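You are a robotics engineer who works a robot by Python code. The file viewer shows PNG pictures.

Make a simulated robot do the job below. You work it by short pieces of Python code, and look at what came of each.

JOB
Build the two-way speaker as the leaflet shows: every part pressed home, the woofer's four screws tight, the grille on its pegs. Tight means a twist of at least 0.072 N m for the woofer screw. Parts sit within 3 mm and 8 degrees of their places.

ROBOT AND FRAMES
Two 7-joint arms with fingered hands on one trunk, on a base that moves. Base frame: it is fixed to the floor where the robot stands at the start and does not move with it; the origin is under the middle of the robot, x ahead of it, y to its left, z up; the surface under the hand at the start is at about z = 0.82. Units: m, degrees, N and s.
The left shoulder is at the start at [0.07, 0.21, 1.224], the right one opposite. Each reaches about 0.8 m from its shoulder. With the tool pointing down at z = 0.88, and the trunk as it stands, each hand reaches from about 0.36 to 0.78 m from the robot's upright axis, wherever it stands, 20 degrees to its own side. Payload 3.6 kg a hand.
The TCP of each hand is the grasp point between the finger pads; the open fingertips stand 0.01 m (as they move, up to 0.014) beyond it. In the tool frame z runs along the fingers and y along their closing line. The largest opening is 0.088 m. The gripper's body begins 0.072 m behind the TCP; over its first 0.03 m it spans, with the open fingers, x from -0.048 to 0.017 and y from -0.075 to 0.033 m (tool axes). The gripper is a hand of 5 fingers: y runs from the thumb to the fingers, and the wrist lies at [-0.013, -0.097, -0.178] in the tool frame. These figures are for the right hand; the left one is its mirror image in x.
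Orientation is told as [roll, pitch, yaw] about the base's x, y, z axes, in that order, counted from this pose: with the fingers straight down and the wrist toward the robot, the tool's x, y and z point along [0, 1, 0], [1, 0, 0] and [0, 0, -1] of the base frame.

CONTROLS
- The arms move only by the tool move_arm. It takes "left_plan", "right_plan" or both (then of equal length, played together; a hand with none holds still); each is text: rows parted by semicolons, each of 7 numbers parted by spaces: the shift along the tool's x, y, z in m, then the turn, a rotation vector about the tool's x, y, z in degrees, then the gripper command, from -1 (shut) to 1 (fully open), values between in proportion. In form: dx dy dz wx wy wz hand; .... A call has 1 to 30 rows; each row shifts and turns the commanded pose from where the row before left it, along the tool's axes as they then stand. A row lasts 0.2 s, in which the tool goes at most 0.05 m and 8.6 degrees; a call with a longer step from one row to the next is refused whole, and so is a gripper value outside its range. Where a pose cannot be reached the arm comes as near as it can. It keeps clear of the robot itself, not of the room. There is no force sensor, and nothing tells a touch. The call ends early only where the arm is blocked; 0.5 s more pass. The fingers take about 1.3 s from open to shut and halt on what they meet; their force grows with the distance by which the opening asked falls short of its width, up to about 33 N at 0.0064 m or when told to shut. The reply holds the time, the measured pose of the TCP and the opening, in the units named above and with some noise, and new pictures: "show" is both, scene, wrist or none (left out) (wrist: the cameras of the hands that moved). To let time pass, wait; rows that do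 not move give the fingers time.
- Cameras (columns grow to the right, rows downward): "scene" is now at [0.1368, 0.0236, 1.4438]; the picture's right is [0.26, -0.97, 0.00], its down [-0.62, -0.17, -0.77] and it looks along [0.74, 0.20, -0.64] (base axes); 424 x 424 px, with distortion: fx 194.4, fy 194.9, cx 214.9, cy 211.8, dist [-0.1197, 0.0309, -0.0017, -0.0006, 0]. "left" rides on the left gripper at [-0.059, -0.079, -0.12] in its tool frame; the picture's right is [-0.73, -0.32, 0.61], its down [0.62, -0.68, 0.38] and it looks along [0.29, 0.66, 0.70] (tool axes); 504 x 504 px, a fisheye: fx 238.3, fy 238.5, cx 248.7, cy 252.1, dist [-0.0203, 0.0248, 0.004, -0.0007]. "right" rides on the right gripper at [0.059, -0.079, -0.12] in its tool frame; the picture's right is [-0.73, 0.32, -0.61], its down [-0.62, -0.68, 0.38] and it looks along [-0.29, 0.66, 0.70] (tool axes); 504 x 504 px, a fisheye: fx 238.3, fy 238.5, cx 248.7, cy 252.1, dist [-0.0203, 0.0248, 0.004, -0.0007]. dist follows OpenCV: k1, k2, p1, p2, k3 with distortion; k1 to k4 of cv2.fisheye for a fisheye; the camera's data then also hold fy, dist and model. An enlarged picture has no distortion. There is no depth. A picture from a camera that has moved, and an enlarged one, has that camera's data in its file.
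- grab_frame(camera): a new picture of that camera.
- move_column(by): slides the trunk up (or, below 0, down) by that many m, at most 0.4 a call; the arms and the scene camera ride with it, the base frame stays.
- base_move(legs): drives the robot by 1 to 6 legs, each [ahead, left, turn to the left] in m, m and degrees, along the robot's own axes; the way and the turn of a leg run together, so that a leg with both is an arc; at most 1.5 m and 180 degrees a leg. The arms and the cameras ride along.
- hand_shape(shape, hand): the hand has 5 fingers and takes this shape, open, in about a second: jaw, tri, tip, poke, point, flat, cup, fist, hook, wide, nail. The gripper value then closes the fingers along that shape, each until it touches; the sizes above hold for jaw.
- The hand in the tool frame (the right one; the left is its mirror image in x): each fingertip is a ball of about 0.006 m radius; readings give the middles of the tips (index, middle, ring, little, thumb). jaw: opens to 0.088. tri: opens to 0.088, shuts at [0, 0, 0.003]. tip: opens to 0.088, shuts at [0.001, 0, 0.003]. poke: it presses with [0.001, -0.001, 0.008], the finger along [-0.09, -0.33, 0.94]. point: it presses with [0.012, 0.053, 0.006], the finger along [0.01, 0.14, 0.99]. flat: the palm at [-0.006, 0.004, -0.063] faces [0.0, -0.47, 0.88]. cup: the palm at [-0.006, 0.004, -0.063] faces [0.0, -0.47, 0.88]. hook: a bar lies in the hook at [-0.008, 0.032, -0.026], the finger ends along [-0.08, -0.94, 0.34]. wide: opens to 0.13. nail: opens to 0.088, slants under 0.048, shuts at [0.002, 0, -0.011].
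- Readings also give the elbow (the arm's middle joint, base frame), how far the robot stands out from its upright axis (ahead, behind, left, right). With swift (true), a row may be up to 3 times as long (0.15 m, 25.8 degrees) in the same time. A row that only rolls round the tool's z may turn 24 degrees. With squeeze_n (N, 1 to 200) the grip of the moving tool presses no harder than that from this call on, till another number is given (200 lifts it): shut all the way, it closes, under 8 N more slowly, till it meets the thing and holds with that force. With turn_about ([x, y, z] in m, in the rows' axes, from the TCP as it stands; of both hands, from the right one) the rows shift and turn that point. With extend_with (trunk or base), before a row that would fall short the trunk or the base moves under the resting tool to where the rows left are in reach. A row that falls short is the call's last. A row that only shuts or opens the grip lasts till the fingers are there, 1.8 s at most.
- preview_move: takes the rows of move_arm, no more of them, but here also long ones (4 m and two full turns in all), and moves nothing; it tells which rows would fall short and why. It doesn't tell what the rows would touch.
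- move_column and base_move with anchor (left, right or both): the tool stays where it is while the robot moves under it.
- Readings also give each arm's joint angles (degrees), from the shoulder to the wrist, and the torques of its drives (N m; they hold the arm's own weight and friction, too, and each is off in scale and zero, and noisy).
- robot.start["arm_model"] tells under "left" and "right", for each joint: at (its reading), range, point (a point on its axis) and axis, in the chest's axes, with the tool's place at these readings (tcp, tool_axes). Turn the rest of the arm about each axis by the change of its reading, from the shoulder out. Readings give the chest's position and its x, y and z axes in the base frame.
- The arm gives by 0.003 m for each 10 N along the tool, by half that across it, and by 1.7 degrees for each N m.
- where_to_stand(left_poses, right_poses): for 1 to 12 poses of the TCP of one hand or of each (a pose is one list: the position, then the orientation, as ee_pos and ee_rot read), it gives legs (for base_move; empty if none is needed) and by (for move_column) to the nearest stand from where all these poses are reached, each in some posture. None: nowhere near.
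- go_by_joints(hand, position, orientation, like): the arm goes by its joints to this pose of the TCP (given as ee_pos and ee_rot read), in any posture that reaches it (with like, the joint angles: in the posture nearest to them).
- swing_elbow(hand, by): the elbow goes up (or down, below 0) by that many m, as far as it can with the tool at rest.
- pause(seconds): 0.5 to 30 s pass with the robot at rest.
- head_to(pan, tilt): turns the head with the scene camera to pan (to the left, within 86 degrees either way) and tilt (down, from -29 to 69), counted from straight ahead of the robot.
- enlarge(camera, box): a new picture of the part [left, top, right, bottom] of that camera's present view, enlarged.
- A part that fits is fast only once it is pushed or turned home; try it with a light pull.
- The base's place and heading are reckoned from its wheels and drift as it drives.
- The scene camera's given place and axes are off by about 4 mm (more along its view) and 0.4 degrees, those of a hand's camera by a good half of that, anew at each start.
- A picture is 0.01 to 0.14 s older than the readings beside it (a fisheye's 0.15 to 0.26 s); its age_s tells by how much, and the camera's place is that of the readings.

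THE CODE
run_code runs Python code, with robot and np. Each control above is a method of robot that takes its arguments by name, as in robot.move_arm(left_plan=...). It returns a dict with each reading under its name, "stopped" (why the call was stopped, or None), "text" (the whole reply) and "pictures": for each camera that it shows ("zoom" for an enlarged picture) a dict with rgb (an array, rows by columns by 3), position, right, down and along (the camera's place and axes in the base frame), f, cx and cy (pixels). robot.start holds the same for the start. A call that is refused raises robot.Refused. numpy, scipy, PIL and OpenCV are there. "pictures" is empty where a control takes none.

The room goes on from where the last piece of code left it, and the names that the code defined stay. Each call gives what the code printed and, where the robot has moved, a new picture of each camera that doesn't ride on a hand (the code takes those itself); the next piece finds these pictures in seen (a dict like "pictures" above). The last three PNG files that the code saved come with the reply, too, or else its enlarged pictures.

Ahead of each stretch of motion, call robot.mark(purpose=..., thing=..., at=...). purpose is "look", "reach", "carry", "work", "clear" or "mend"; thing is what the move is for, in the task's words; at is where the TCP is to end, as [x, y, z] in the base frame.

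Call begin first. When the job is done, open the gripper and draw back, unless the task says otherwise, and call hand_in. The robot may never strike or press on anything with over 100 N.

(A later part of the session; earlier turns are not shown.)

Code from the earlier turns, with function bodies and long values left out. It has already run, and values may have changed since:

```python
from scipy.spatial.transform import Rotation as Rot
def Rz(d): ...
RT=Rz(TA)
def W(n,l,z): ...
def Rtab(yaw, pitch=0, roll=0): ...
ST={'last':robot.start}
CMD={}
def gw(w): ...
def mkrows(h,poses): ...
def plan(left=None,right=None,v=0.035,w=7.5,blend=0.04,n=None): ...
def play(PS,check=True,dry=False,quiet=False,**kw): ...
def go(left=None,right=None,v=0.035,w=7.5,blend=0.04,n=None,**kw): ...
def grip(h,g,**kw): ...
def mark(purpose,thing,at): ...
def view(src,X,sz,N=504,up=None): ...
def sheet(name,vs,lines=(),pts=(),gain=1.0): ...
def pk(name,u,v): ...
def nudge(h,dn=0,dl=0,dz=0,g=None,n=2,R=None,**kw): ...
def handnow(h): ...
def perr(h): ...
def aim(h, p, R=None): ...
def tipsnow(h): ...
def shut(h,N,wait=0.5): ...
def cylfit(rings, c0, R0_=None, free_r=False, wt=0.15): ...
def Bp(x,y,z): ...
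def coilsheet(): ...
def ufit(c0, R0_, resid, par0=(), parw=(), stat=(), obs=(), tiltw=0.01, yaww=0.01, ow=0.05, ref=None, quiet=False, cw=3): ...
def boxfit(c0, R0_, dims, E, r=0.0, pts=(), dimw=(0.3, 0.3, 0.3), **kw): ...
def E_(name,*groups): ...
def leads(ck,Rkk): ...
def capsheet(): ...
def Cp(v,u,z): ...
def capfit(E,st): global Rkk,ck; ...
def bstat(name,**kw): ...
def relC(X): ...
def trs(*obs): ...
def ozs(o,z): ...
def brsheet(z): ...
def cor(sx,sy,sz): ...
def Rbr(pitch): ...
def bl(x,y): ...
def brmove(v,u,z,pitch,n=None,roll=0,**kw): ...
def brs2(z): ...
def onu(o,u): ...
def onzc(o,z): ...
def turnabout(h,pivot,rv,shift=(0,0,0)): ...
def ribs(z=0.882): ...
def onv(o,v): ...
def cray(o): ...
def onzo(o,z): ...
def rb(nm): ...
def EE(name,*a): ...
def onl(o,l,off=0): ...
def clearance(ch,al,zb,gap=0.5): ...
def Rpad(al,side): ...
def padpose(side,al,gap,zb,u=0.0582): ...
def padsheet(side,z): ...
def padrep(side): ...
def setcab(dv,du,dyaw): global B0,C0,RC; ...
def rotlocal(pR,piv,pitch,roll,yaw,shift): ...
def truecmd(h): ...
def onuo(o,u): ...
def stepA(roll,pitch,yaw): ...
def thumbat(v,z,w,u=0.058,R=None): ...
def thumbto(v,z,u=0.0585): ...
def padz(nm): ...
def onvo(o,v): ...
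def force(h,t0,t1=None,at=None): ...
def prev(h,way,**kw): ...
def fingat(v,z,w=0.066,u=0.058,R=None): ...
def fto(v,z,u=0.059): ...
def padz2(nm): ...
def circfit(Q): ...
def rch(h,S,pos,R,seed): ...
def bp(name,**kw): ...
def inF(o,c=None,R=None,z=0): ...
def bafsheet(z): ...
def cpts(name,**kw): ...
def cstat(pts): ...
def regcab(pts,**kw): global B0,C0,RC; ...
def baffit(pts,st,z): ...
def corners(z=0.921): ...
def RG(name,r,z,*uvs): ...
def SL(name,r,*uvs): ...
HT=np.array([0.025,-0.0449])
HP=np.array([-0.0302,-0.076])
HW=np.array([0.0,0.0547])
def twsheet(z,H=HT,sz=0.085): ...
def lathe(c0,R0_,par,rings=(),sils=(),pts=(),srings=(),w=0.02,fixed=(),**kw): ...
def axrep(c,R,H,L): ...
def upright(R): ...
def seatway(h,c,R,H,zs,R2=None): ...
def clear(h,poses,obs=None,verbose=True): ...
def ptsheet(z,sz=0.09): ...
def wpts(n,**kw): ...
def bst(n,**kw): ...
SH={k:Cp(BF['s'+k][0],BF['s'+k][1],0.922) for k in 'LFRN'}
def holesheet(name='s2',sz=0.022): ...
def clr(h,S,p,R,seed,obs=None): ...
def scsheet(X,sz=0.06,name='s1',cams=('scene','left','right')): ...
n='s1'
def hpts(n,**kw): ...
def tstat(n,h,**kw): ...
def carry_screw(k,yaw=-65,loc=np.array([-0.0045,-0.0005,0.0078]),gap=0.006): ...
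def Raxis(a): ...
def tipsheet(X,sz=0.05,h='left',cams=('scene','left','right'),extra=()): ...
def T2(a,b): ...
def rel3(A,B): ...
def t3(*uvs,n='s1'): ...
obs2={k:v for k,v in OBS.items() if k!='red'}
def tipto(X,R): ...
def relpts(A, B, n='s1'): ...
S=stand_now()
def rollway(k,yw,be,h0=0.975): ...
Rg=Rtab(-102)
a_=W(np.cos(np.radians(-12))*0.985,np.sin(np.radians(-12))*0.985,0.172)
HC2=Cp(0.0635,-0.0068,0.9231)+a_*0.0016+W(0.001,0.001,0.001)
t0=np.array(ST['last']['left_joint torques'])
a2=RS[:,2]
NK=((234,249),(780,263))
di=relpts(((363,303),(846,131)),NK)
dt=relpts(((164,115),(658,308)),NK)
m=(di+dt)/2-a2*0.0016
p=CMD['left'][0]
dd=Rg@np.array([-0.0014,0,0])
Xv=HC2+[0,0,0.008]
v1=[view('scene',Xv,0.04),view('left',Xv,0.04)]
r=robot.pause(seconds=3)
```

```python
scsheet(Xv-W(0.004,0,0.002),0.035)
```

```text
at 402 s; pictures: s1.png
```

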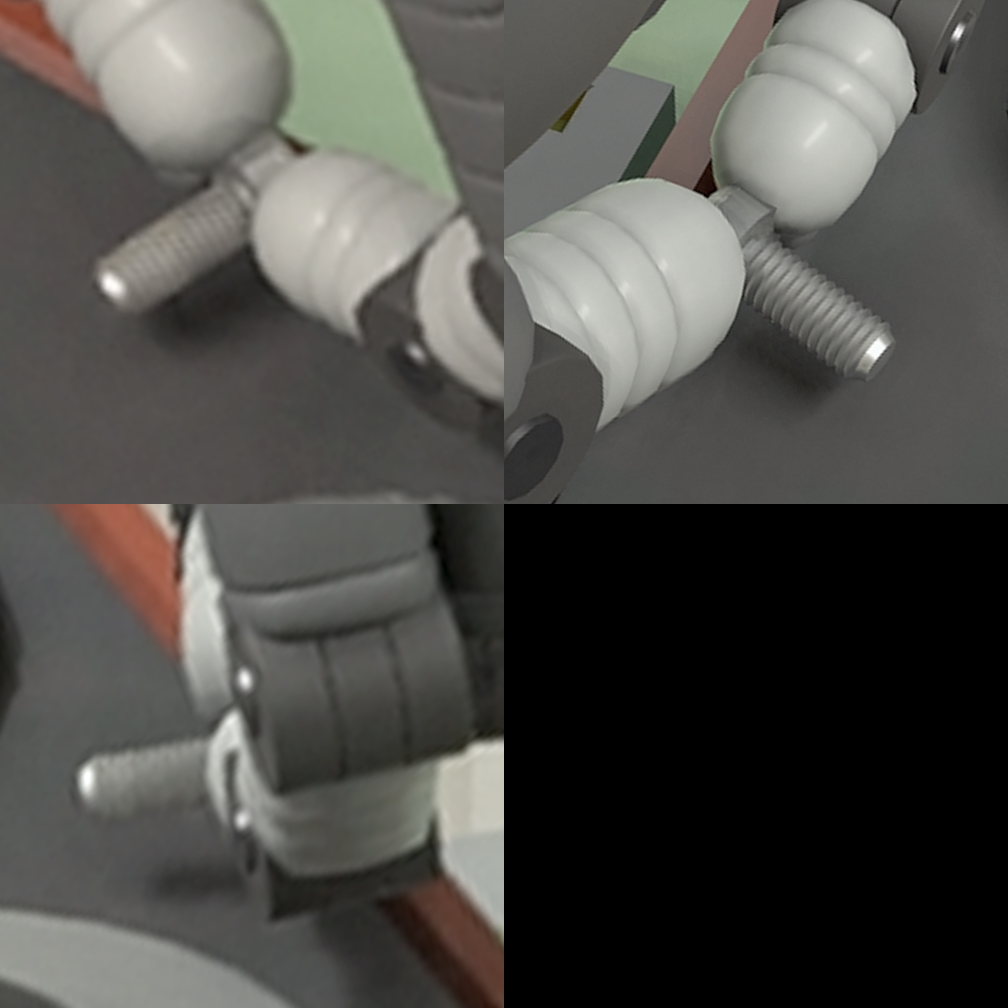

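```python
P_=[(pk(n,*uv),(0,0,-0.016)) for uv in ((112,288),(878,356),(87,783))]
sil=SL(n,'rs',(122,246),(200,195),(150,305),(238,247),(790,246),(868,314),(762,317),(830,364),(112,754),(195,741),(115,816),(200,806))
st_=tstat(n,'left',i=(337,232),t=(195,80),i2=(797,150),t2=(648,282))
cS,RS=lathe(Xv+a_*0.002,Raxis(a_),dict(rs=0.0023),(),sil,P_,stat=st_,tiltw=0.001,yaww=0.001,ow=0.1)
tp=tipsnow('left')[[0,4]]; ph,Rh=handnow('left')
AXL=RS[:,2]@Rh; TIPL=(cS-0.016*RS[:,2]-ph)@Rh
print('axis in tool',AXL,'tip in tool',TIPL*1000,'head top',(cS-ph)@Rh*1000, np.degrees(np.arcsin(-AXL[2])),ufit.res.round(1))
```

```text
centre [0.5429 0.2102 0.9299] rpy [  2.17  82.68 -15.45] par [2.26] rms 0.18 max 0.38 {'scene': [1.9, -0.8, 1.1], 'left': [2.1, -2.2, -1.6], 'right': [2.9, -0.3, 1.3]}
axis in tool [ 0.9883  0.0938 -0.1202] tip in tool [-15.5967  -2.1241  -5.6036] head top [ 0.2162 -0.6228 -7.5268] 6.903586809566115 [-0.1  0.1  0.1 -0.1  0.3 -0.3  0.2 -0.  -0.2 -0.1 -0.   0.1 -0.  -0.  -0.   0.   0.1 -0.1  0.1 -0.1 -0.3 -0.3 -0.  -0.2  0.4  0.   0.2 -0.2  0.3 -0.3  0.2
 -0.3  0.3]
at 402 s; pictures: none, as the robot has not moved
```

```python
def Rscrew(yw,tilt=0):
    R_=Rtab(yw,0,83-tilt); v=R_@AXL; tgt=Rtab(yw,0,83-tilt)@Rtab(yw,0,83).T@np.array([0,0,1.])
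    c_=np.cross(v,tgt); return Rot.from_rotvec(c_/np.linalg.norm(c_)*np.arcsin(np.linalg.norm(c_))).as_matrix()@R_
p,R=CMD['left']; errL=ph-p; print(errL@RT)
from scipy.spatial.transform import Slerp
def rollway2(yw,tilt,gap=0.016):
    R2_=Rscrew(yw,tilt); X_=SH['N']+[0,0,gap]-R2_@TIPL; Rm=Slerp([0,1],Rot.from_matrix([R,R2_]))(0.45).as_matrix()
    return [(np.r_[p[:2],0.955],None,None),(np.r_[(p[:2]+X_[:2])/2,0.978],Rm,None),(X_+[0,0,0.02],R2_,None),(X_,R2_,None)]
for yw in (-80,-90,-97,-105):
    for tilt in (3,8):
        way=rollway2(yw,tilt); print(yw,tilt,prev('left',way+[(way[-1][0]-[0,0,0.022],way[-1][1],None)])[:200])
```

```text
[0.002  0.0011 0.    ]
-80 3 left hand would fall short: row 7 (row 7: joint 2, 7 at its end (1 is at the shoulder); short by 0.009 m and 0.0 degrees; another posture of the arm reaches the last pose; with extend_with the robot l
-80 8 every row is in reach
-90 3 every row is in reach
-90 8 every row is in reach
-97 3 every row is in reach
-97 8 every row is in reach
-105 3 every row is in reach
-105 8 every row is in reach
at 402 s; pictures: scene
```

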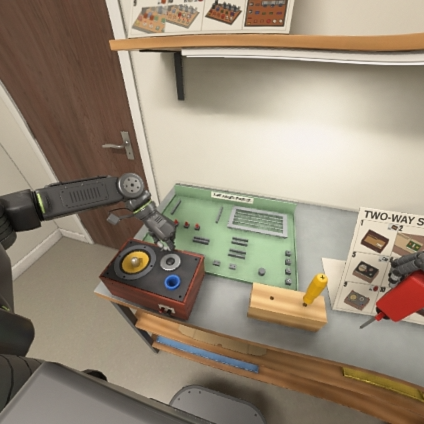

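```python
way=rollway2(-97,3); PS=plan(left=way,v=0.02,w=6,blend=0.02)
cab={'cab':((0.398,0.092,0.82),(0.551,0.346,0.922)),'plug':((0.465,0.263,0.9),(0.485,0.284,0.942))}
print(len(PS['left']),clear('left',PS['left'],cab))
print(robot.preview_move(left_plan=';'.join(mkrows('left',PS['left'])))['text'][:300])
```

```text
17 ({'cab': (np.float64(0.039), 'palm'), 'plug': (np.float64(0.076), 'palm')}, array([ 127.,  145., -138.,  130.,  135.,  -48., -164.]), array([-0.02,  0.35,  1.  ]))
every row is in reach
left fingertips at the last pose, as now bent (base frame): [[0.333, 0.368, 0.951], [0.295, 0.372, 0.967], [0.291, 0.376, 0.981], [0.289, 0.377, 0.992], [0.329, 0.383, 0.951]]
at 402 s; pictures: scene
```

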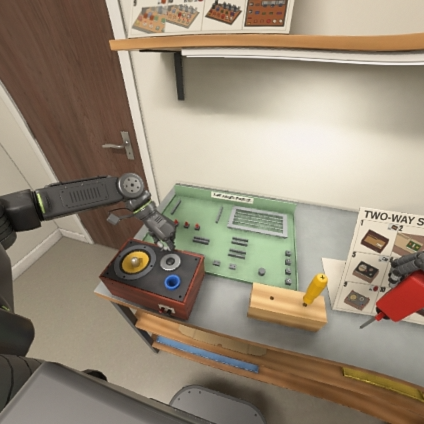

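```python
mark('mend','screw',way[-1][0]-[0,0,0.02])
r=play(PS)
print(r['left_fingertips'],r['left_width'])
scsheet(SH['N']+[0,0,0.014],0.055)
```

```text
left T [0.4275 0.2728 0.9522] err mm [-2.5  0.3 -0.3] deg [-0.1 -0.  -0.3] w 0.003 q [ 124  143 -138  129  139  -47 -167] elb [-0.02  0.36  1.01]
[[-0.0027, 0.0065, -0.011], [0.0066, -0.0007, -0.0483], [0.0212, -0.0047, -0.0552], [0.0314, -0.0049, -0.0589], [-0.003, -0.0093, -0.0107]] 0.003
at 406 s; pictures: scene, s1.png
```

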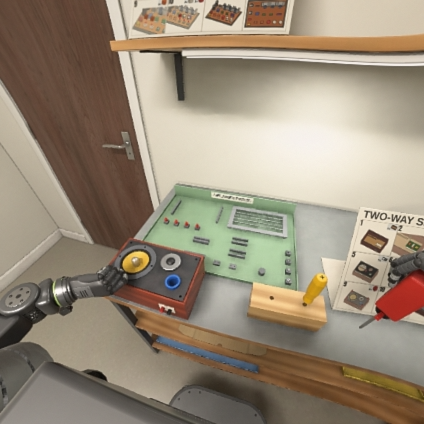

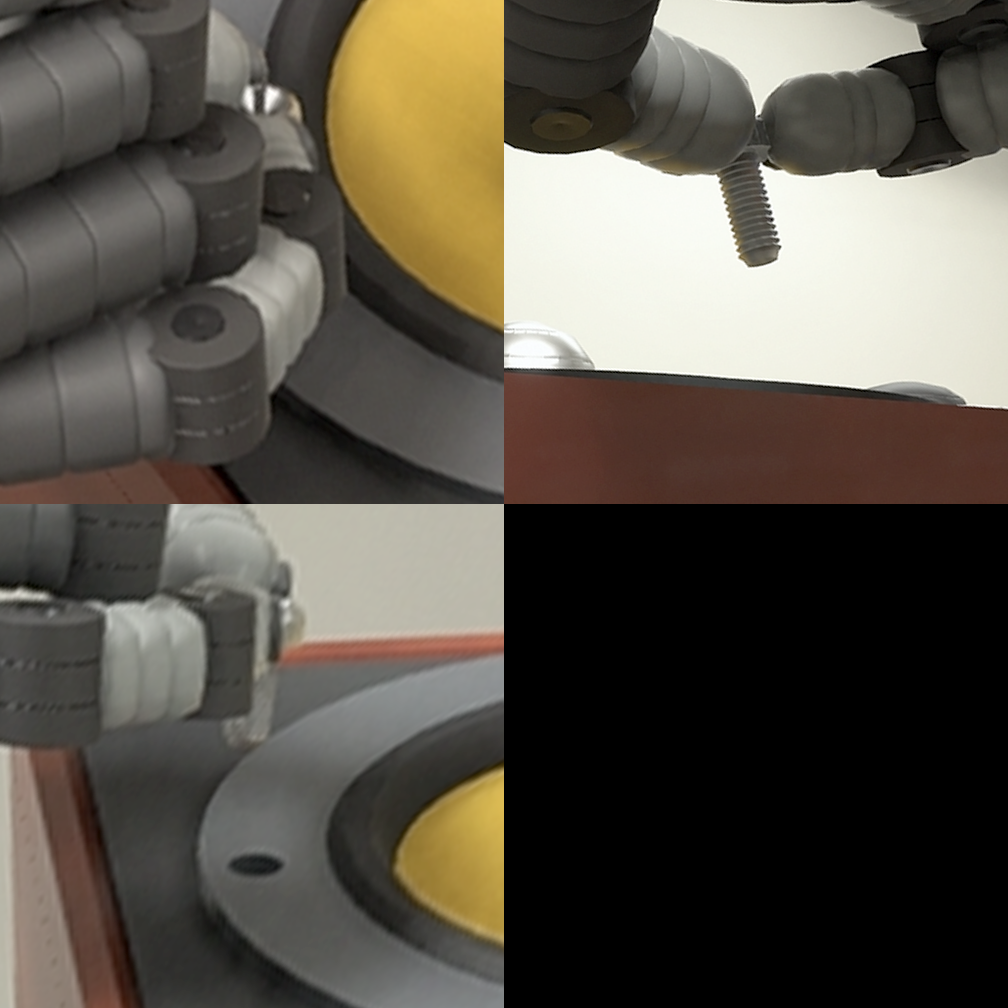

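```python
Xv=SH['N']+[0,0,0.018]
sheet('s2',[view('scene',Cp(*HW,0.925),0.17),view('left',Cp(-0.03,0.03,0.93),0.16),view('right',Cp(-0.02,0.05,0.93),0.12),view('right',Xv,0.035)],gain=1.4)
```

```text
at 406 s; pictures: s2.png
```

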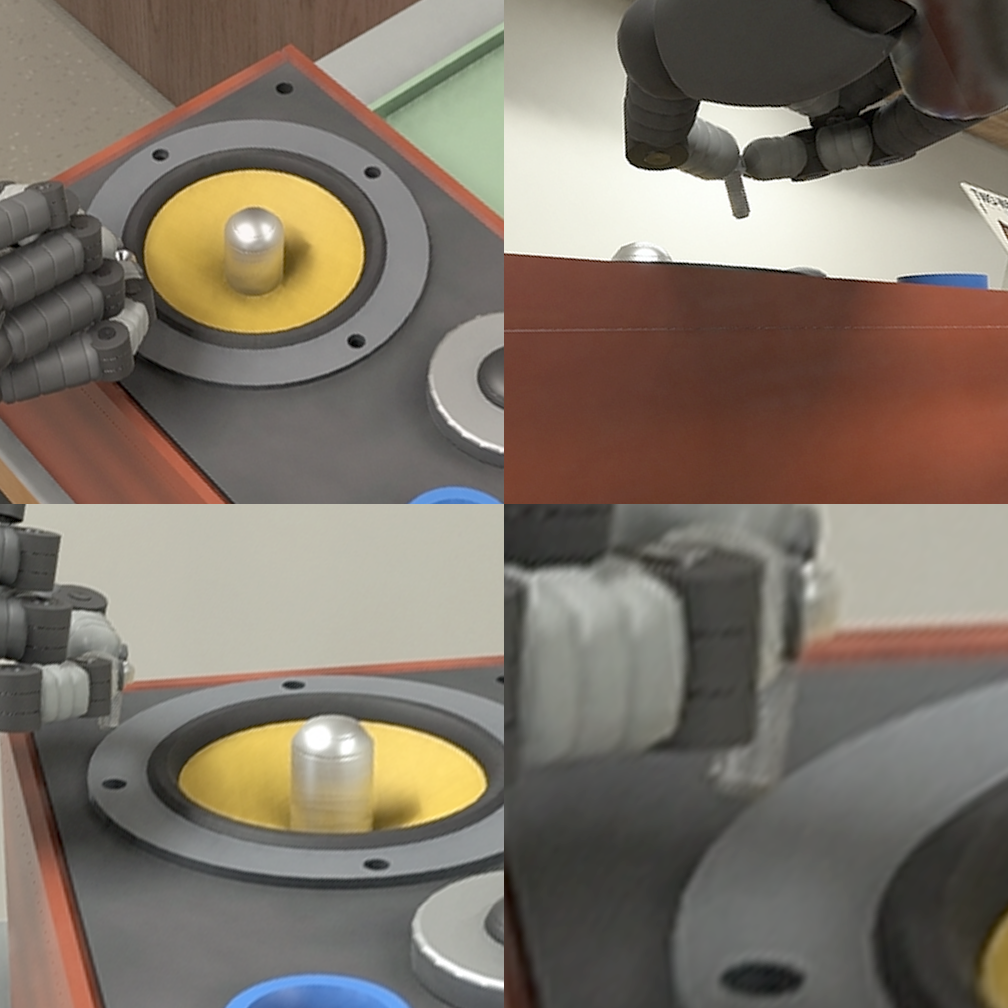

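```python
def screwfit(c0,a0,pts,sils,stat,vlines=(),zs=(),**kw):
    def resid(c,R,p,rf):
        out=[]; nz=R[:,2]
        for o,zz in pts:
            cc_,d=rf(o); v=c+nz*zz-cc_; out+=list(v-d*(v@d))
        for o,r_ in sils:
            cc_,d=rf(o); m=np.cross(nz,d); m/=np.linalg.norm(m); out.append(abs((c-cc_)@m)-r_)
        for o,X_,r_ in vlines:
            cc_,d=rf(o); m=np.cross([0,0,1.],d); m/=np.linalg.norm(m); s_=(X_-cc_)@m; out.append(abs(s_)-r_ if r_ else s_)
        return out
    kw.setdefault('ow',0.1)
    c,R=ufit(c0,Raxis(a0) if abs(a0[2])<0.9 else RT,resid,np.zeros(0),[],stat=stat,obs=[t[0] for t in list(pts)+list(sils)+list(vlines)],tiltw=0.002,yaww=0.01,quiet=True,**kw)
    a=R[:,2]; print('rms %.2f max %.2f'%(np.sqrt((ufit.res**2).mean()),np.abs(ufit.res).max()),{k:(o@RT*1000).round(1).tolist() for k,o in ufit.off.items()},'lean (n,l) deg',np.degrees(np.arcsin((a@RT)[:2])).round(1))
    return c,a
def wst(n,**kw): return [(pk(n,*uv),SH[k[0]]) for k,uv in kw.items()]
PLUG=Cp(*HW,0.94)
pts_=[(pk('s1',762,260),0),(pk('s2',745,778),0),(pk('s1',263,96),0.016)]
sil=[(pk('s1',*uv),0.0023) for uv in ((721,175),(738,250),(762,168),(779,245))]+[(pk('s2',*uv),0.0023) for uv in ((797,685),(780,765),(712,765))]+[(pk('s2',838,600),0.0045)]
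stat=wst('s2',L=(160,155),F=(372,172),R=(356,341),N2=(114,784),L2=(293,685),R2=(376,864),N3=(762,978))+[(pk('s2',284,88),Cp(0.058,0.108,0.919)),(pk('s2',641,241),Cp(*HW,0.9385))]
vl=[(pk('s2',897,280),Cp(*HP,0.92),0.019),(pk('s2',990,282),Cp(*HP,0.92),0.019),(pk('s2',806,268),Cp(*HT,0.92),0)]
cT,aT=screwfit(SH['N']+[0,0,0.016],np.array([0,0,1.]),pts_,sil,stat,vl)
print('tip rel hole',((cT-SH['N'])@RT*1000).round(1),ufit.res.round(1))
ph,Rh=handnow('left'); print((cT-ufit.off['left']-ph)@Rh*1000, aT@Rh)
```

```text
rms 0.35 max 1.57 {'left': [-0.2, 0.7, 3.5], 'right': [0.1, -0.7, 1.1], 'scene': [0.7, 1.5, -1.4]} lean (n,l) deg [10.3  5.2]
tip rel hole [-1.2  0.8 15.7] [ 0.1 -0.1 -0.6 -0.   0.1  0.3  0.1  0.3  0.3  0.2 -0.1 -0.2 -0.   0.2  0.   0.  -0.2  0.6 -0.3  1.6 -0.5  0.  -0.2 -0.2  0.2  0.1  0.4 -0.1  0.1  0.1 -0.
 -0.1 -0.6 -0.   0.   0.4  0.   0.   0.1 -0.1 -0.2  0.2 -0.4 -0.3 -0.2 -0.3  0.6]
[-19.8032  -1.3448  -6.28  ] [ 0.9999 -0.0163 -0.0045]
at 406 s; pictures: none, as the robot has not moved
```

```python
def rotto(a,b):
    c_=np.cross(a,b); s_=np.linalg.norm(c_); return Rot.from_rotvec(c_/s_*np.arcsin(s_)).as_matrix() if s_>1e-9 else np.eye(3)
o=ufit.off['left']; p,R=CMD['left']
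def scrway(frac,dyaw,z):
    D=Rz(dyaw)@Rot.from_rotvec(Rot.from_matrix(rotto(aT,np.array([0,0,1.]))).as_rotvec()*frac).as_matrix()
    tipn=cT-o; return (SH['N']+[0,0,z]-o+D@(ph-tipn)+(p-ph),D@R,None)
for frac in (1,0.7):
    for dy in (0,-6,6): print(frac,dy,prev('left',[scrway(frac,dy,0.002),scrway(frac,dy,-0.008)])[:180])
```

```text
1 0 left hand would fall short: row 2, 3 (row 2: joint 2, 7 at its end (1 is at the shoulder); short by 0.007 m and 5.0 degrees; another posture of the arm reaches the last pose; with 
1 -6 left hand would fall short: row 2, 3 (row 2: joint 2, 7 at its end (1 is at the shoulder); short by 0.006 m and 4.0 degrees; another posture of the arm reaches the last pose; with 
1 6 left hand would fall short: row 2, 3 (row 2: joint 2, 7 at its end (1 is at the shoulder); short by 0.007 m and 6.0 degrees; another posture of the arm reaches the last pose; with 
0.7 0 left hand would fall short: row 2 (row 2: joint 2, 7 at its end (1 is at the shoulder); short by 0.015 m and 3.0 degrees; another posture of the arm reaches the last pose; with ext
0.7 -6 left hand would fall short: row 2 (row 2: joint 2, 7 at its end (1 is at the shoulder); short by 0.011 m and 3.0 degrees; another posture of the arm reaches the last pose; with ext
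0.7 6 left hand would fall short: row 2 (row 2: joint 2, 7 at its end (1 is at the shoulder); short by 0.013 m and 3.0 degrees; another posture of the arm reaches the last pose; with ext
at 406 s; pictures: scene
```

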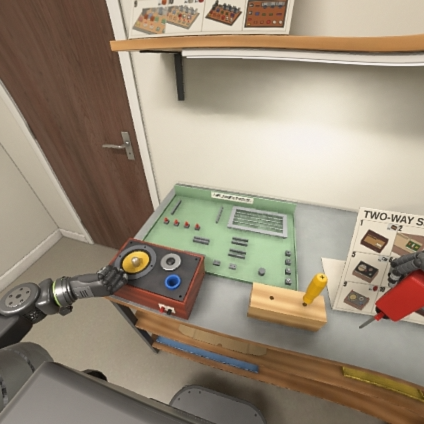

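```python
def scrway2(ln,ll,dyaw,z):
    at=W(np.sin(np.radians(ln)),np.sin(np.radians(ll)),0); at[2]=np.sqrt(1-at@at)
    D=rotto(Rz(dyaw)@aT,at)@Rz(dyaw); tipn=cT-o
    return (SH['N']+at*z-o+D@(ph-tipn)+(p-ph),D@R,None)
for ln in (9,7,5):
  for ll in (0,3):
    for dy in (0,-8,-16):
        t_=prev('left',[scrway2(ln,ll,dy,0.002),scrway2(ln,ll,dy,-0.007)]); print(ln,ll,dy,t_[:22] if 'every' in t_ else t_[28:140])
qL=ST['last']['left_joint angles']
for z in (1.08,1.12,1.159,1.2,1.25):
    w_=scrway2(2,0,-4,-0.005); print(z,clr('left',S[:3]+(z,),w_[0],w_[1],qL)[:2])
```

```text
9 0 0 every row is in reach
9 0 -8 every row is in reach
9 0 -16 every row is in reach
9 3 0 every row is in reach
9 3 -8 every row is in reach
9 3 -16 every row is in reach
7 0 0 every row is in reach
7 0 -8 every row is in reach
7 0 -16 every row is in reach
7 3 0 every row is in reach
7 3 -8 every row is in reach
7 3 -16 every row is in reach
5 0 0 row 2 (row 2: joint 2, 7 at its end (1 is at the shoulder); short by 0.007 m and 1.0 degrees; another posture of
5 0 -8 every row is in reach
5 0 -16 every row is in reach
5 3 0 row 2 (row 2: joint 2, 7 at its end (1 is at the shoulder); short by 0.009 m and 1.0 degrees; another posture of
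5 3 -8 row 2 (row 2: joint 2, 7 at its end (1 is at the shoulder); short by 0.004 m and 1.0 degrees; another posture of
5 3 -16 every row is in reach
1.08 (array([ 129.,  145., -130.,  133.,  136.,  -53., -164.]), 0.0003)
1.12 (array([ 129.,  145., -137.,  129.,  135.,  -54., -170.]), 0.0076)
1.159 (array([ 131.,  145., -141.,  125.,  132.,  -55., -170.]), 0.0249)
1.2 (array([ 133.,  145., -145.,  122.,  128.,  -56., -170.]), 0.0435)
1.25 (array([ 133.,  145., -145.,  118.,  125.,  -59., -170.]), 0.0818)
at 406 s; pictures: scene
```

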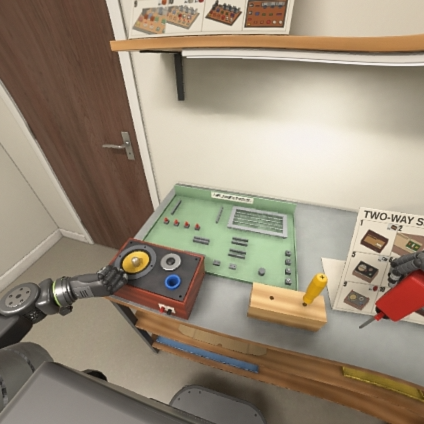

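```python
r=go(left=[scrway2(7,0,-8,0.0025)],n=4)
t0=np.array(ST['last']['left_joint torques']); print(r['left_fingertips'])
sheet('s1',[view('scene',Cp(*HW,0.925),0.17),view('left',Cp(-0.03,0.03,0.93),0.16),view('left',SH['N']+[0,0,0.008],0.05),view('right',SH['N']+[0,0,0.006],0.03)],gain=1.4)
```

```text
left T [0.4287 0.2706 0.9404] err mm [-1.2  1.5  0.6] deg [ 0.1 -0.2  0. ] w 0.0031 q [ 130  142 -140  124  136  -58 -172] elb [-0.    0.36  0.99]
[[-0.0027, 0.0065, -0.011], [0.0066, -0.0007, -0.0483], [0.0212, -0.0047, -0.0552], [0.0314, -0.0049, -0.0589], [-0.003, -0.0093, -0.0121]]
at 408 s; pictures: scene, s1.png
```

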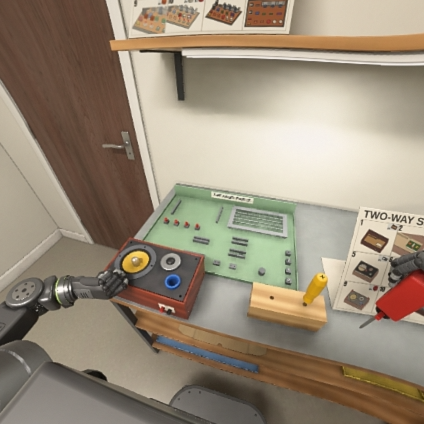

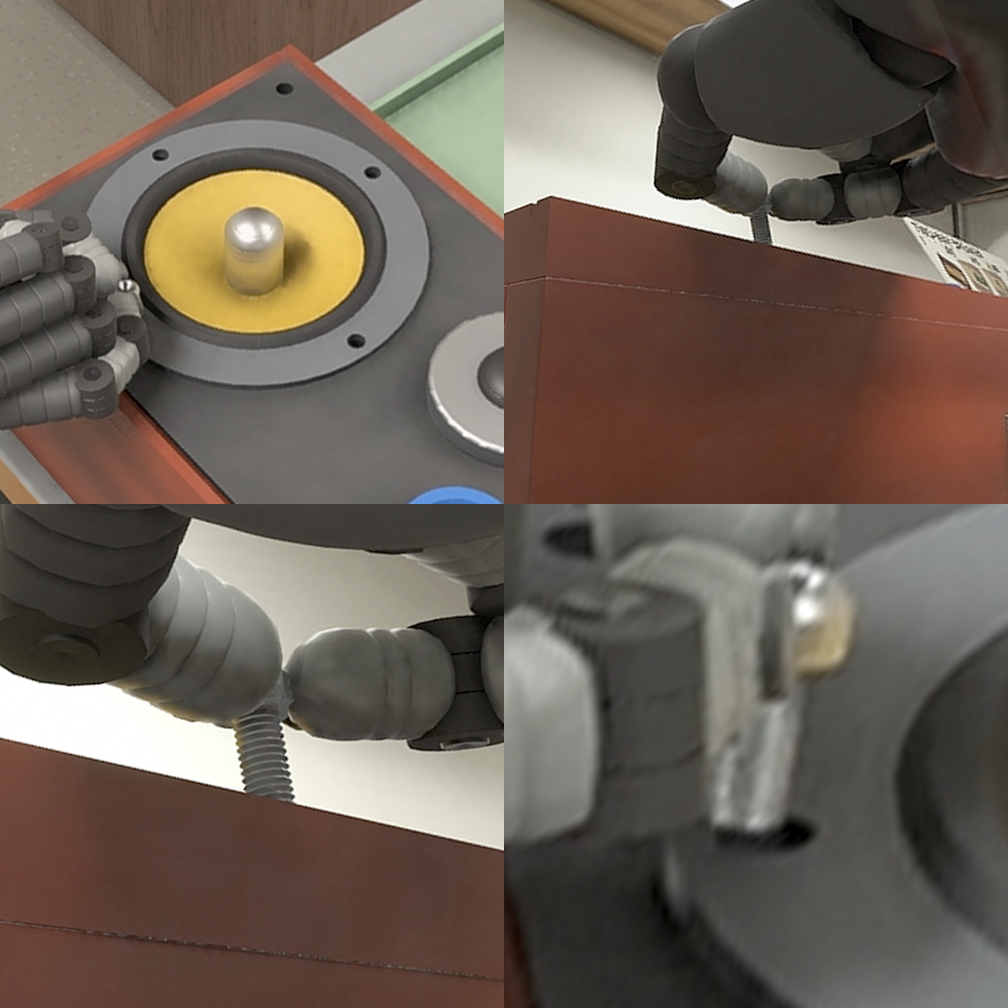

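```python
pts_=[(pk(n,748,820),0),(pk(n,125,286),0.016)]
sil=[(pk(n,*uv),0.0023) for uv in ((236,740),(246,790),(281,735),(293,795),(798,715),(785,812),(713,800))]+[(pk(n,856,620),0.0045)]
stat=wst(n,L=(160,155),F=(372,172),R=(356,341),N3=(763,833))+[(pk(n,284,88),Cp(0.058,0.108,0.919)),(pk(n,551,197),Cp(-0.07475,0.1255,0.921))]
vl=[(pk(n,535,480),Cp(-0.07475,0.1255,0.9),0)]
cT,aT=screwfit(SH['N']+[0,0,0.002],np.array([0,0,1.]),pts_,sil,stat,vl)
print('tip rel hole',((cT-SH['N'])@RT*1000).round(1),ufit.res.round(1))
```

```text
rms 0.20 max 0.53 {'right': [0.2, 0.2, 0.4], 'scene': [0.8, 1.5, -1.7], 'left': [-0.0, 2.6, 2.0]} lean (n,l) deg [8.6 3.6]
tip rel hole [-1.1  0.1  0.6] [-0.1 -0.1 -0.1  0.1  0.1  0.1  0.1 -0.1 -0.1  0.1 -0.2 -0.1 -0.1  0.2  0.2 -0.5  0.1 -0.1 -0.2  0.3  0.1  0.5 -0.   0.2  0.1  0.1  0.1  0.2 -0.4 -0.3 -0.
 -0.2  0. ]
at 408 s; pictures: none, as the robot has not moved
```

```python
p=CMD['left'][0]
r=go(left=[(p+W(0.0011,0,0),None,None),(p+W(0.0011,0,-0.0035),None,None)],n=3,blend=0.0005)
print(force('left',t0), r['left_fingertips'])
def nsheet(): sheet('s1',[view('scene',SH['N']+[0,0,0.008],0.05),view('left',SH['N']+[0,0,0.008],0.05),view('right',SH['N']+[0,0,0.006],0.03),view('right',SH['N']+[0,0,0.006],0.09)],gain=1.4)
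nsheet()
```

```text
left T [0.4287 0.2704 0.9364] err mm [-2.3  1.3  0.1] deg [ 0.1 -0.2  0. ] w 0.0031 q [ 130  142 -141  123  136  -58 -173] elb [-0.01  0.36  0.99]
(array([-0.1, -0.1,  0.1]), array([ 0.48,  0.13,  0.03, -0.08, -0.02, -0.03,  0.01])) [[-0.0027, 0.0065, -0.011], [0.0066, -0.0007, -0.0483], [0.0212, -0.0047, -0.0552], [0.0314, -0.0049, -0.0589], [-0.003, -0.0093, -0.0121]]
at 409 s; pictures: scene, s1.png
```

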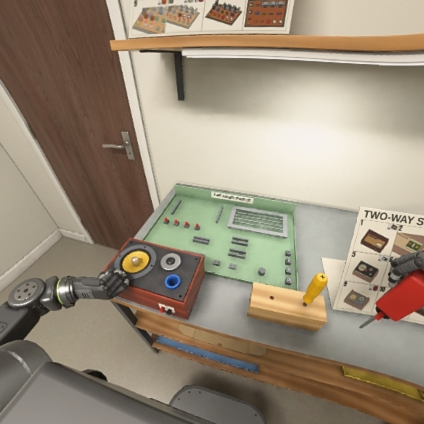

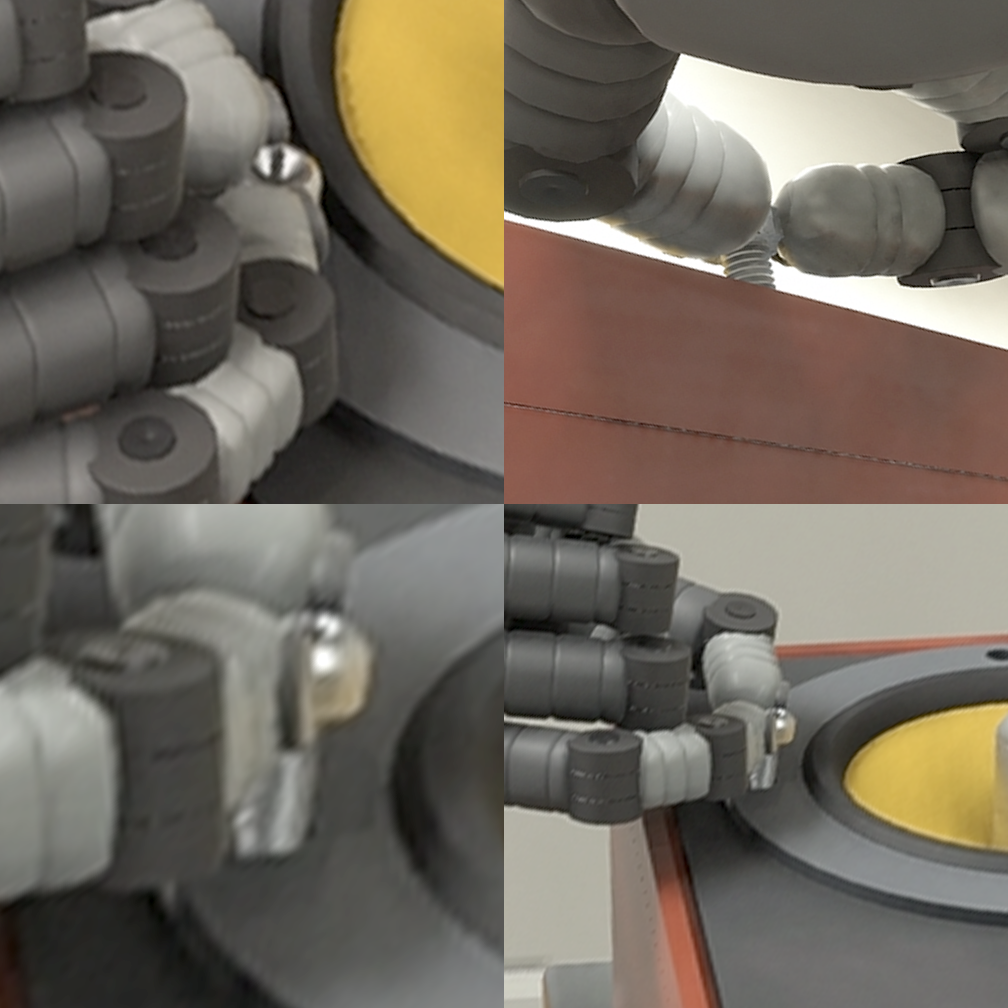

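```python
r=nudge('left',dn=-0.0003,dz=-0.004,n=3)
print(force('left',t0), r['left_fingertips'])
nsheet()
```

```text
left T [0.4283 0.2709 0.9323] err mm [-2.4  1.8  0. ] deg [ 0.2 -0.2  0. ] w 0.0043 q [ 131  143 -142  122  135  -59 -173] elb [-0.    0.35  0.99]
(array([ 2.5, -1.1,  0.1]), array([ 0.64, -0.23,  0.22, -0.02, -0.04, -0.04,  0.07])) [[-0.0032, 0.0072, -0.0113], [0.0066, -0.0007, -0.0483], [0.0212, -0.0047, -0.0552], [0.0314, -0.0049, -0.0589], [-0.003, -0.0093, -0.0121]]
at 409 s; pictures: scene, s1.png
```

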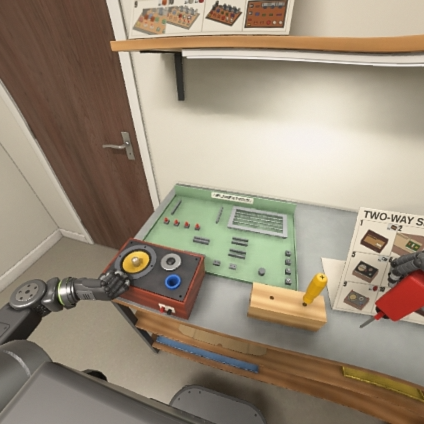

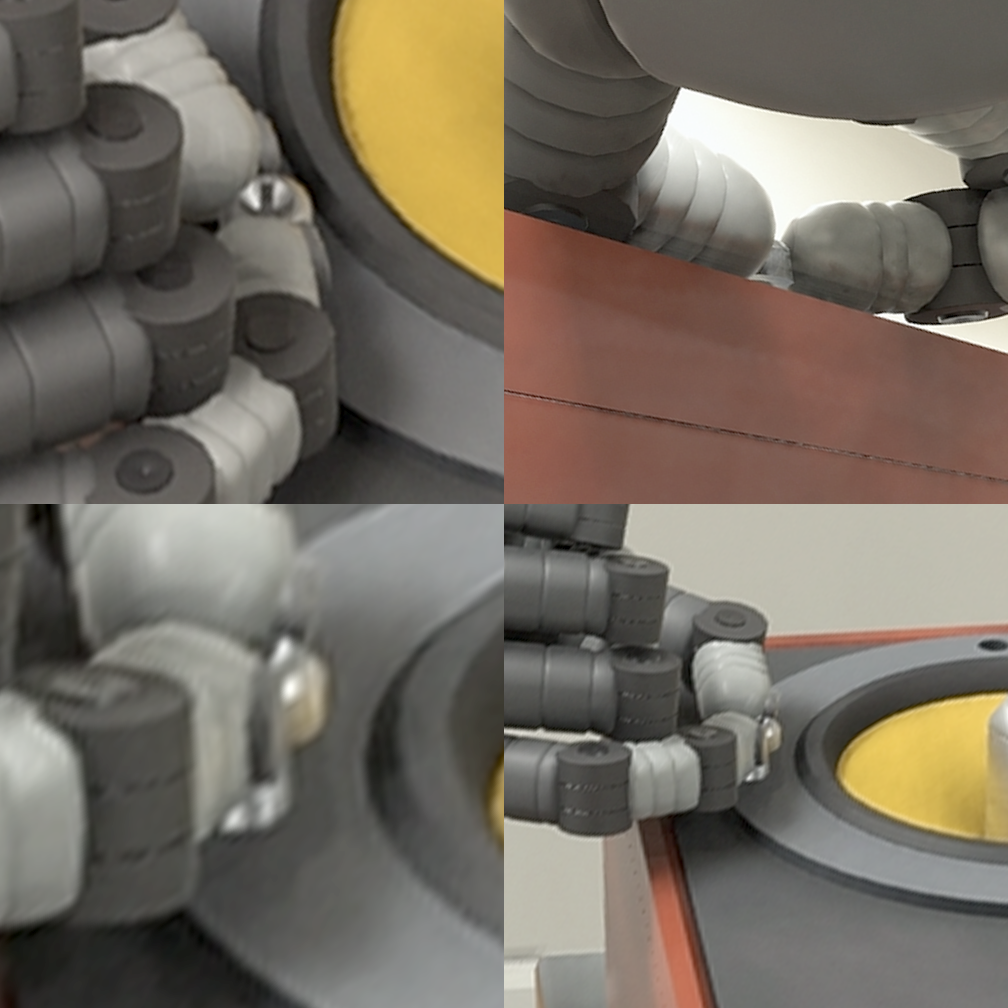

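```python
mark('clear','screw',CMD['left'][0]+[0,0,0.03])
r=grip('left',gw(0.016),squeeze_n=200)
r=nudge('left',dz=0.016,n=3)
print(r['left_fingertips'])
nsheet()
```

```text
left T [0.4292 0.2704 0.9324] err mm [-1.5  1.3  0.1] deg [ 0.1 -0.1  0. ] w 0.0162 q [ 131  143 -142  122  135  -58 -173] elb [-0.    0.36  0.99]
left T [0.4292 0.2689 0.9476] err mm [-1.5 -0.2 -0.7] deg [ 0.1 -0.1  0. ] w 0.0162 q [ 130  143 -140  124  136  -58 -170] elb [-0.01  0.36  0.99]
[[-0.002, 0.0139, -0.0105], [0.0074, -0.0035, -0.0393], [0.0207, -0.0056, -0.0455], [0.0303, -0.0072, -0.0522], [-0.0011, -0.0146, -0.0112]]
at 412 s; pictures: scene, s1.png
```

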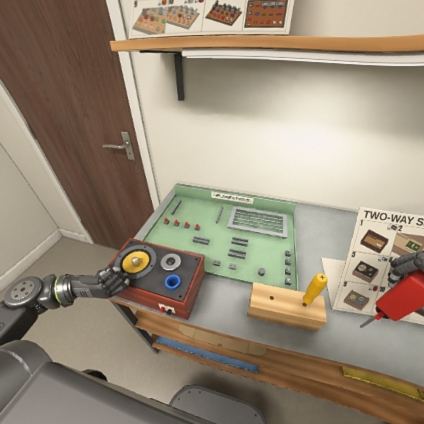

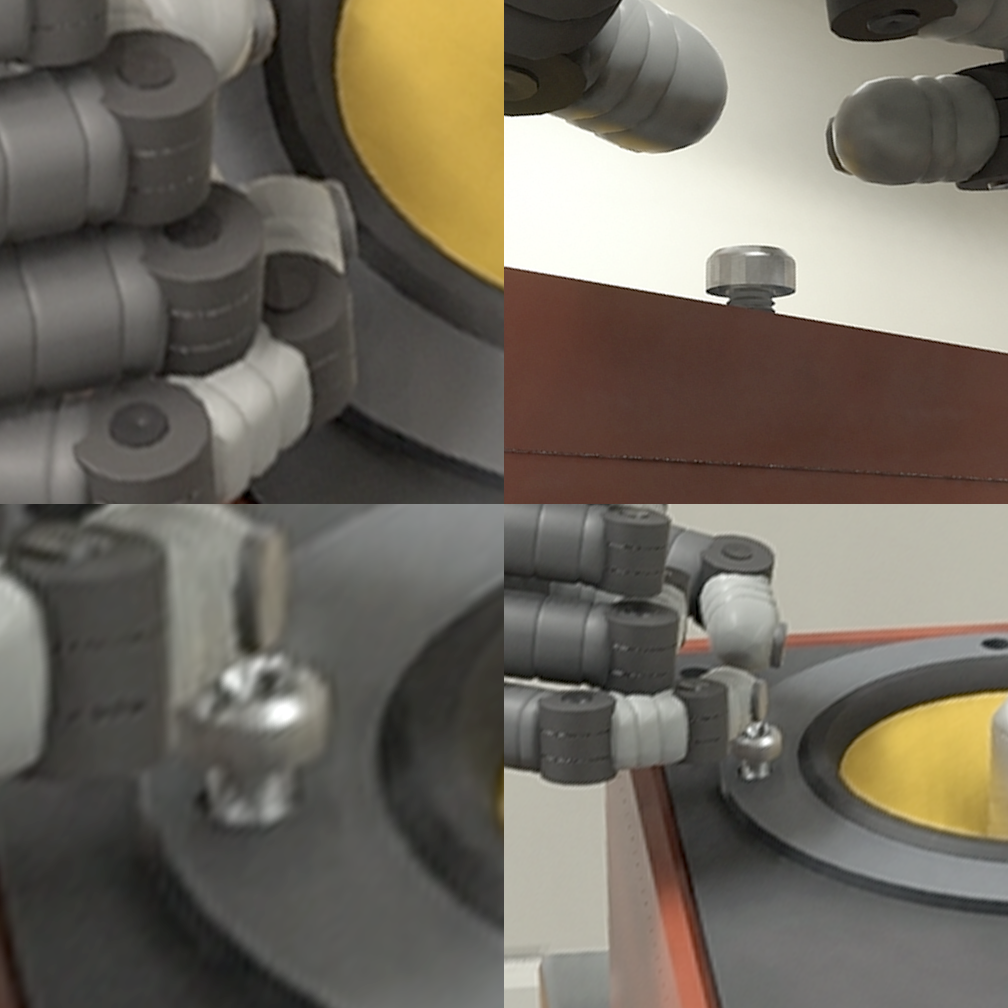

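```python
Rg=Rtab(-52); p,R=CMD['left']; tl=np.array([-0.0022,-0.0005,-0.011])
cH=W(0.6625,-0.1663,0.8377)
hov=cH+[0,0,0.018]-Rg@tl
Rm=Slerp([0,1],Rot.from_matrix([R,Rtab(-80)]))
way=[(p+[0,0,0.025],Rm(0.15).as_matrix(),None),(W(0.46,0.235,0.99),Rm(0.65).as_matrix(),None),(W(0.56,0.08,0.98),Rtab(-70),gw(0.014)),(hov+W(-0.005,0.02,0.06),Rg,gw(0.014)),(hov,Rg,gw(0.011))]
PS=plan(left=way,blend=0.04); obs3=dict(obs2,**cab)
print(len(PS['left']),clear('left',PS['left'],obs3))
mark('reach','screw',hov-[0,0,0.011])
r=play(PS,squeeze_n=200)
print(r['left_fingertips'])
scsheet(cH+[0,0,0.008],0.05)
```

```text
24 ({'yellow': (np.float64(0.035), 'cam'), 'leaflet': (np.float64(0.101), 'palm'), 'block': (np.float64(0.069), 'cam'), 'cab': (np.float64(0.037), 'palm'), 'plug': (np.float64(0.083), 'palm')}, array([ 70.,   5., -84.,  67.,  63., -49.,  12.]), array([0.45, 0.16, 1.05]))
left T [ 0.6631 -0.1665  0.8439] err mm [-1.4 -1.2 -0.8] deg [0.  0.1 0.1] w 0.0106 q [  85    4 -109   68   80  -34   21] elb [0.47 0.16 1.12]
[[-0.0018, 0.0127, -0.0097], [0.0071, -0.0026, -0.0391], [0.0209, -0.0061, -0.0466], [0.0303, -0.0072, -0.0522], [-0.0019, -0.0126, -0.0109]]
at 418 s; pictures: scene, s1.png
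```

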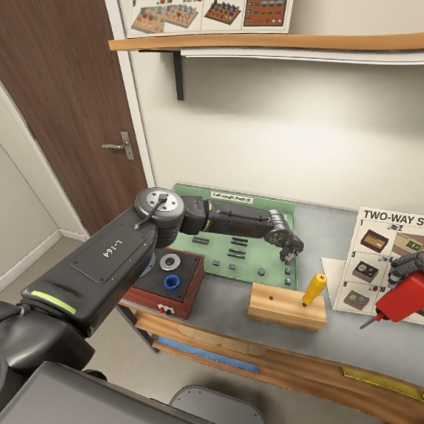

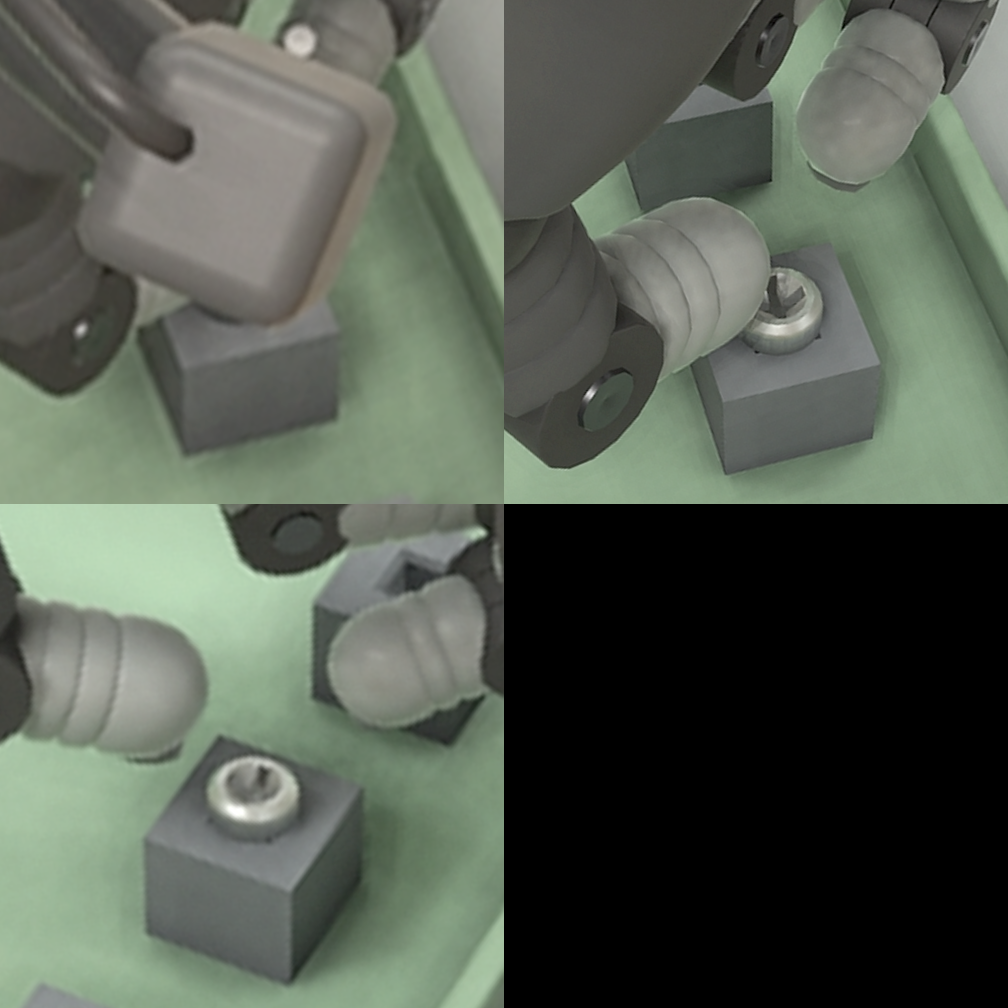

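```python
def tipsrel(I,T,H):
    di=relpts(I,H); dt=relpts(T,H); m=(di+dt)/2; print('tips mid rel head top: tool',(m@CMD['left'][1]*1000).round(2)); return m
m=tipsrel(((852,128),(386,667)),((702,266),(142,685)),((783,293),(252,781)))
```

```text
rel (n,l,z) mm [ 9.7  -9.68 11.41] res 0.1 ref [ 0.6588 -0.1681  0.8433]
rel (n,l,z) mm [-5.25  9.25 13.79] res 0.1 ref [ 0.6588 -0.1681  0.8433]
tips mid rel head top: tool [  1.62   1.54 -12.6 ]
at 418 s; pictures: none, as the robot has not moved
```

```python
t0=np.array(ST['last']['left_joint torques']); p,R=CMD['left']; dd=R@np.array([-0.0015,-0.0011,0])
r=go(left=[(p+dd+[0,0,-0.004],None,None),(p+dd+[0,0,-0.0118],None,None)],n=4,blend=0.002)
print(force('left',t0))
scsheet(cH+[0,0,0.004],0.035,cams=('left','right'))
```

```text
left T [ 0.66   -0.1663  0.8344] err mm [-2.7 -0.9  1.5] deg [-0.1  0.1  0.1] w 0.0106 q [  84    4 -110   68   78  -34   22] elb [0.46 0.15 1.11]
(array([ 0.2, -1. , -2. ]), array([-0.16, -0.16,  0.16, -0.24,  0.05, -0.02, -0.03]))
at 419 s; pictures: scene, s1.png
```

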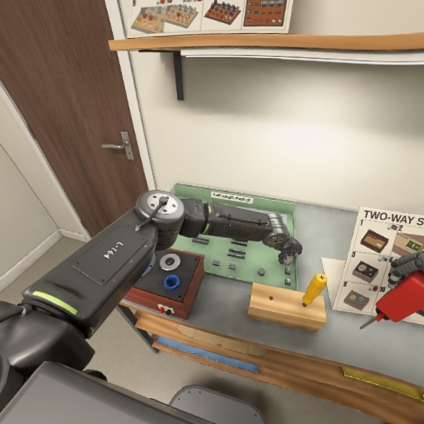

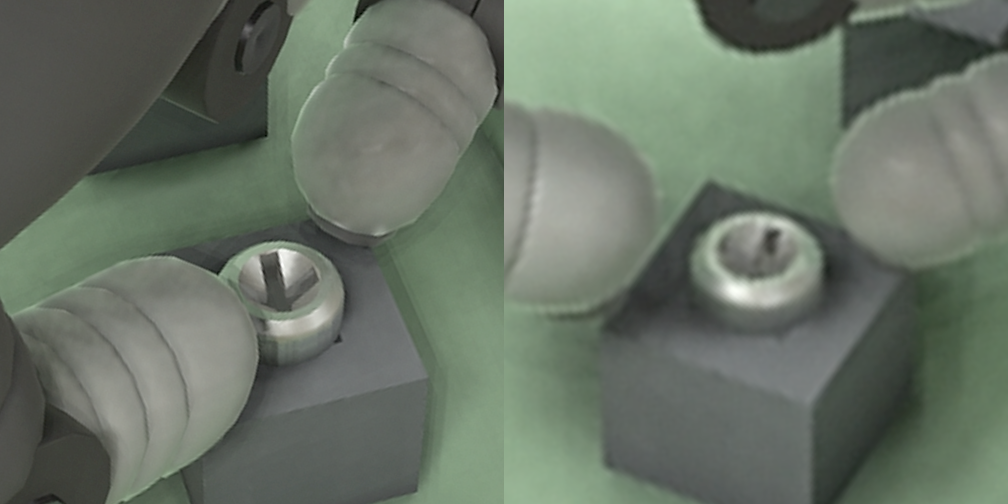

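```python
m=tipsrel(((372,155),(915,185)),((163,352),(565,210)),((279,281),(756,247)))
print(ST['last']['left_fingertips'])
```

```text
rel (n,l,z) mm [ 6.75 -8.72  3.63] res 0.2 ref [ 0.6599 -0.1675  0.8418]
rel (n,l,z) mm [-8.58 10.3   6.41] res 0.1 ref [ 0.6599 -0.1675  0.8418]
tips mid rel head top: tool [-0.23 -1.18 -5.02]
[[-0.0018, 0.0127, -0.0097], [0.0071, -0.0026, -0.0391], [0.0209, -0.0061, -0.0466], [0.0303, -0.0072, -0.0522], [-0.0019, -0.0126, -0.0109]]
at 419 s; pictures: none, as the robot has not moved
```

```python
p,R=CMD['left']; dd=R@np.array([0.0002,0.0012,0]); R2=Rtab(-52,3); tl_=np.array([-0.002,0,-0.011])
p2=p+dd+R@tl_-R2@tl_
r=go(left=[(p2,R2,None),(p2+[0,0,-0.002],R2,None)],n=3,blend=0.0005)
print(force('left',t0))
v0=[view(c_,cH+[0,0,0.004],0.035) for c_ in ('left','right')]
shut('left',12,wait=0.5); print(force('left',t0))
sheet('s1',v0+[view(c_,cH+[0,0,0.004],0.035) for c_ in ('left','right')],gain=1.5)
```

```text
left T [ 0.663  -0.1675  0.8324] err mm [-1.  -0.8  1.5] deg [-0.3 -0.1 -0. ] w 0.0113 q [  83    5 -110   70   73  -30   26] elb [0.47 0.16 1.11]
(array([ 1.6, -1.8, -3.8]), array([-0.51, -0.12,  0.45, -0.41,  0.13, -0.02, -0.11]))
width 0.0044 [[-0.0031, 0.0077, -0.0101], [0.0079, -0.0029, -0.0436], [-0.0022, -0.0097, -0.0116]]
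(array([-0.7,  0.5, -4.9]), array([-0.07, -0.17,  0.11, -0.18,  0.07, -0.  , -0.08]))
at 422 s; pictures: scene, s1.png
```

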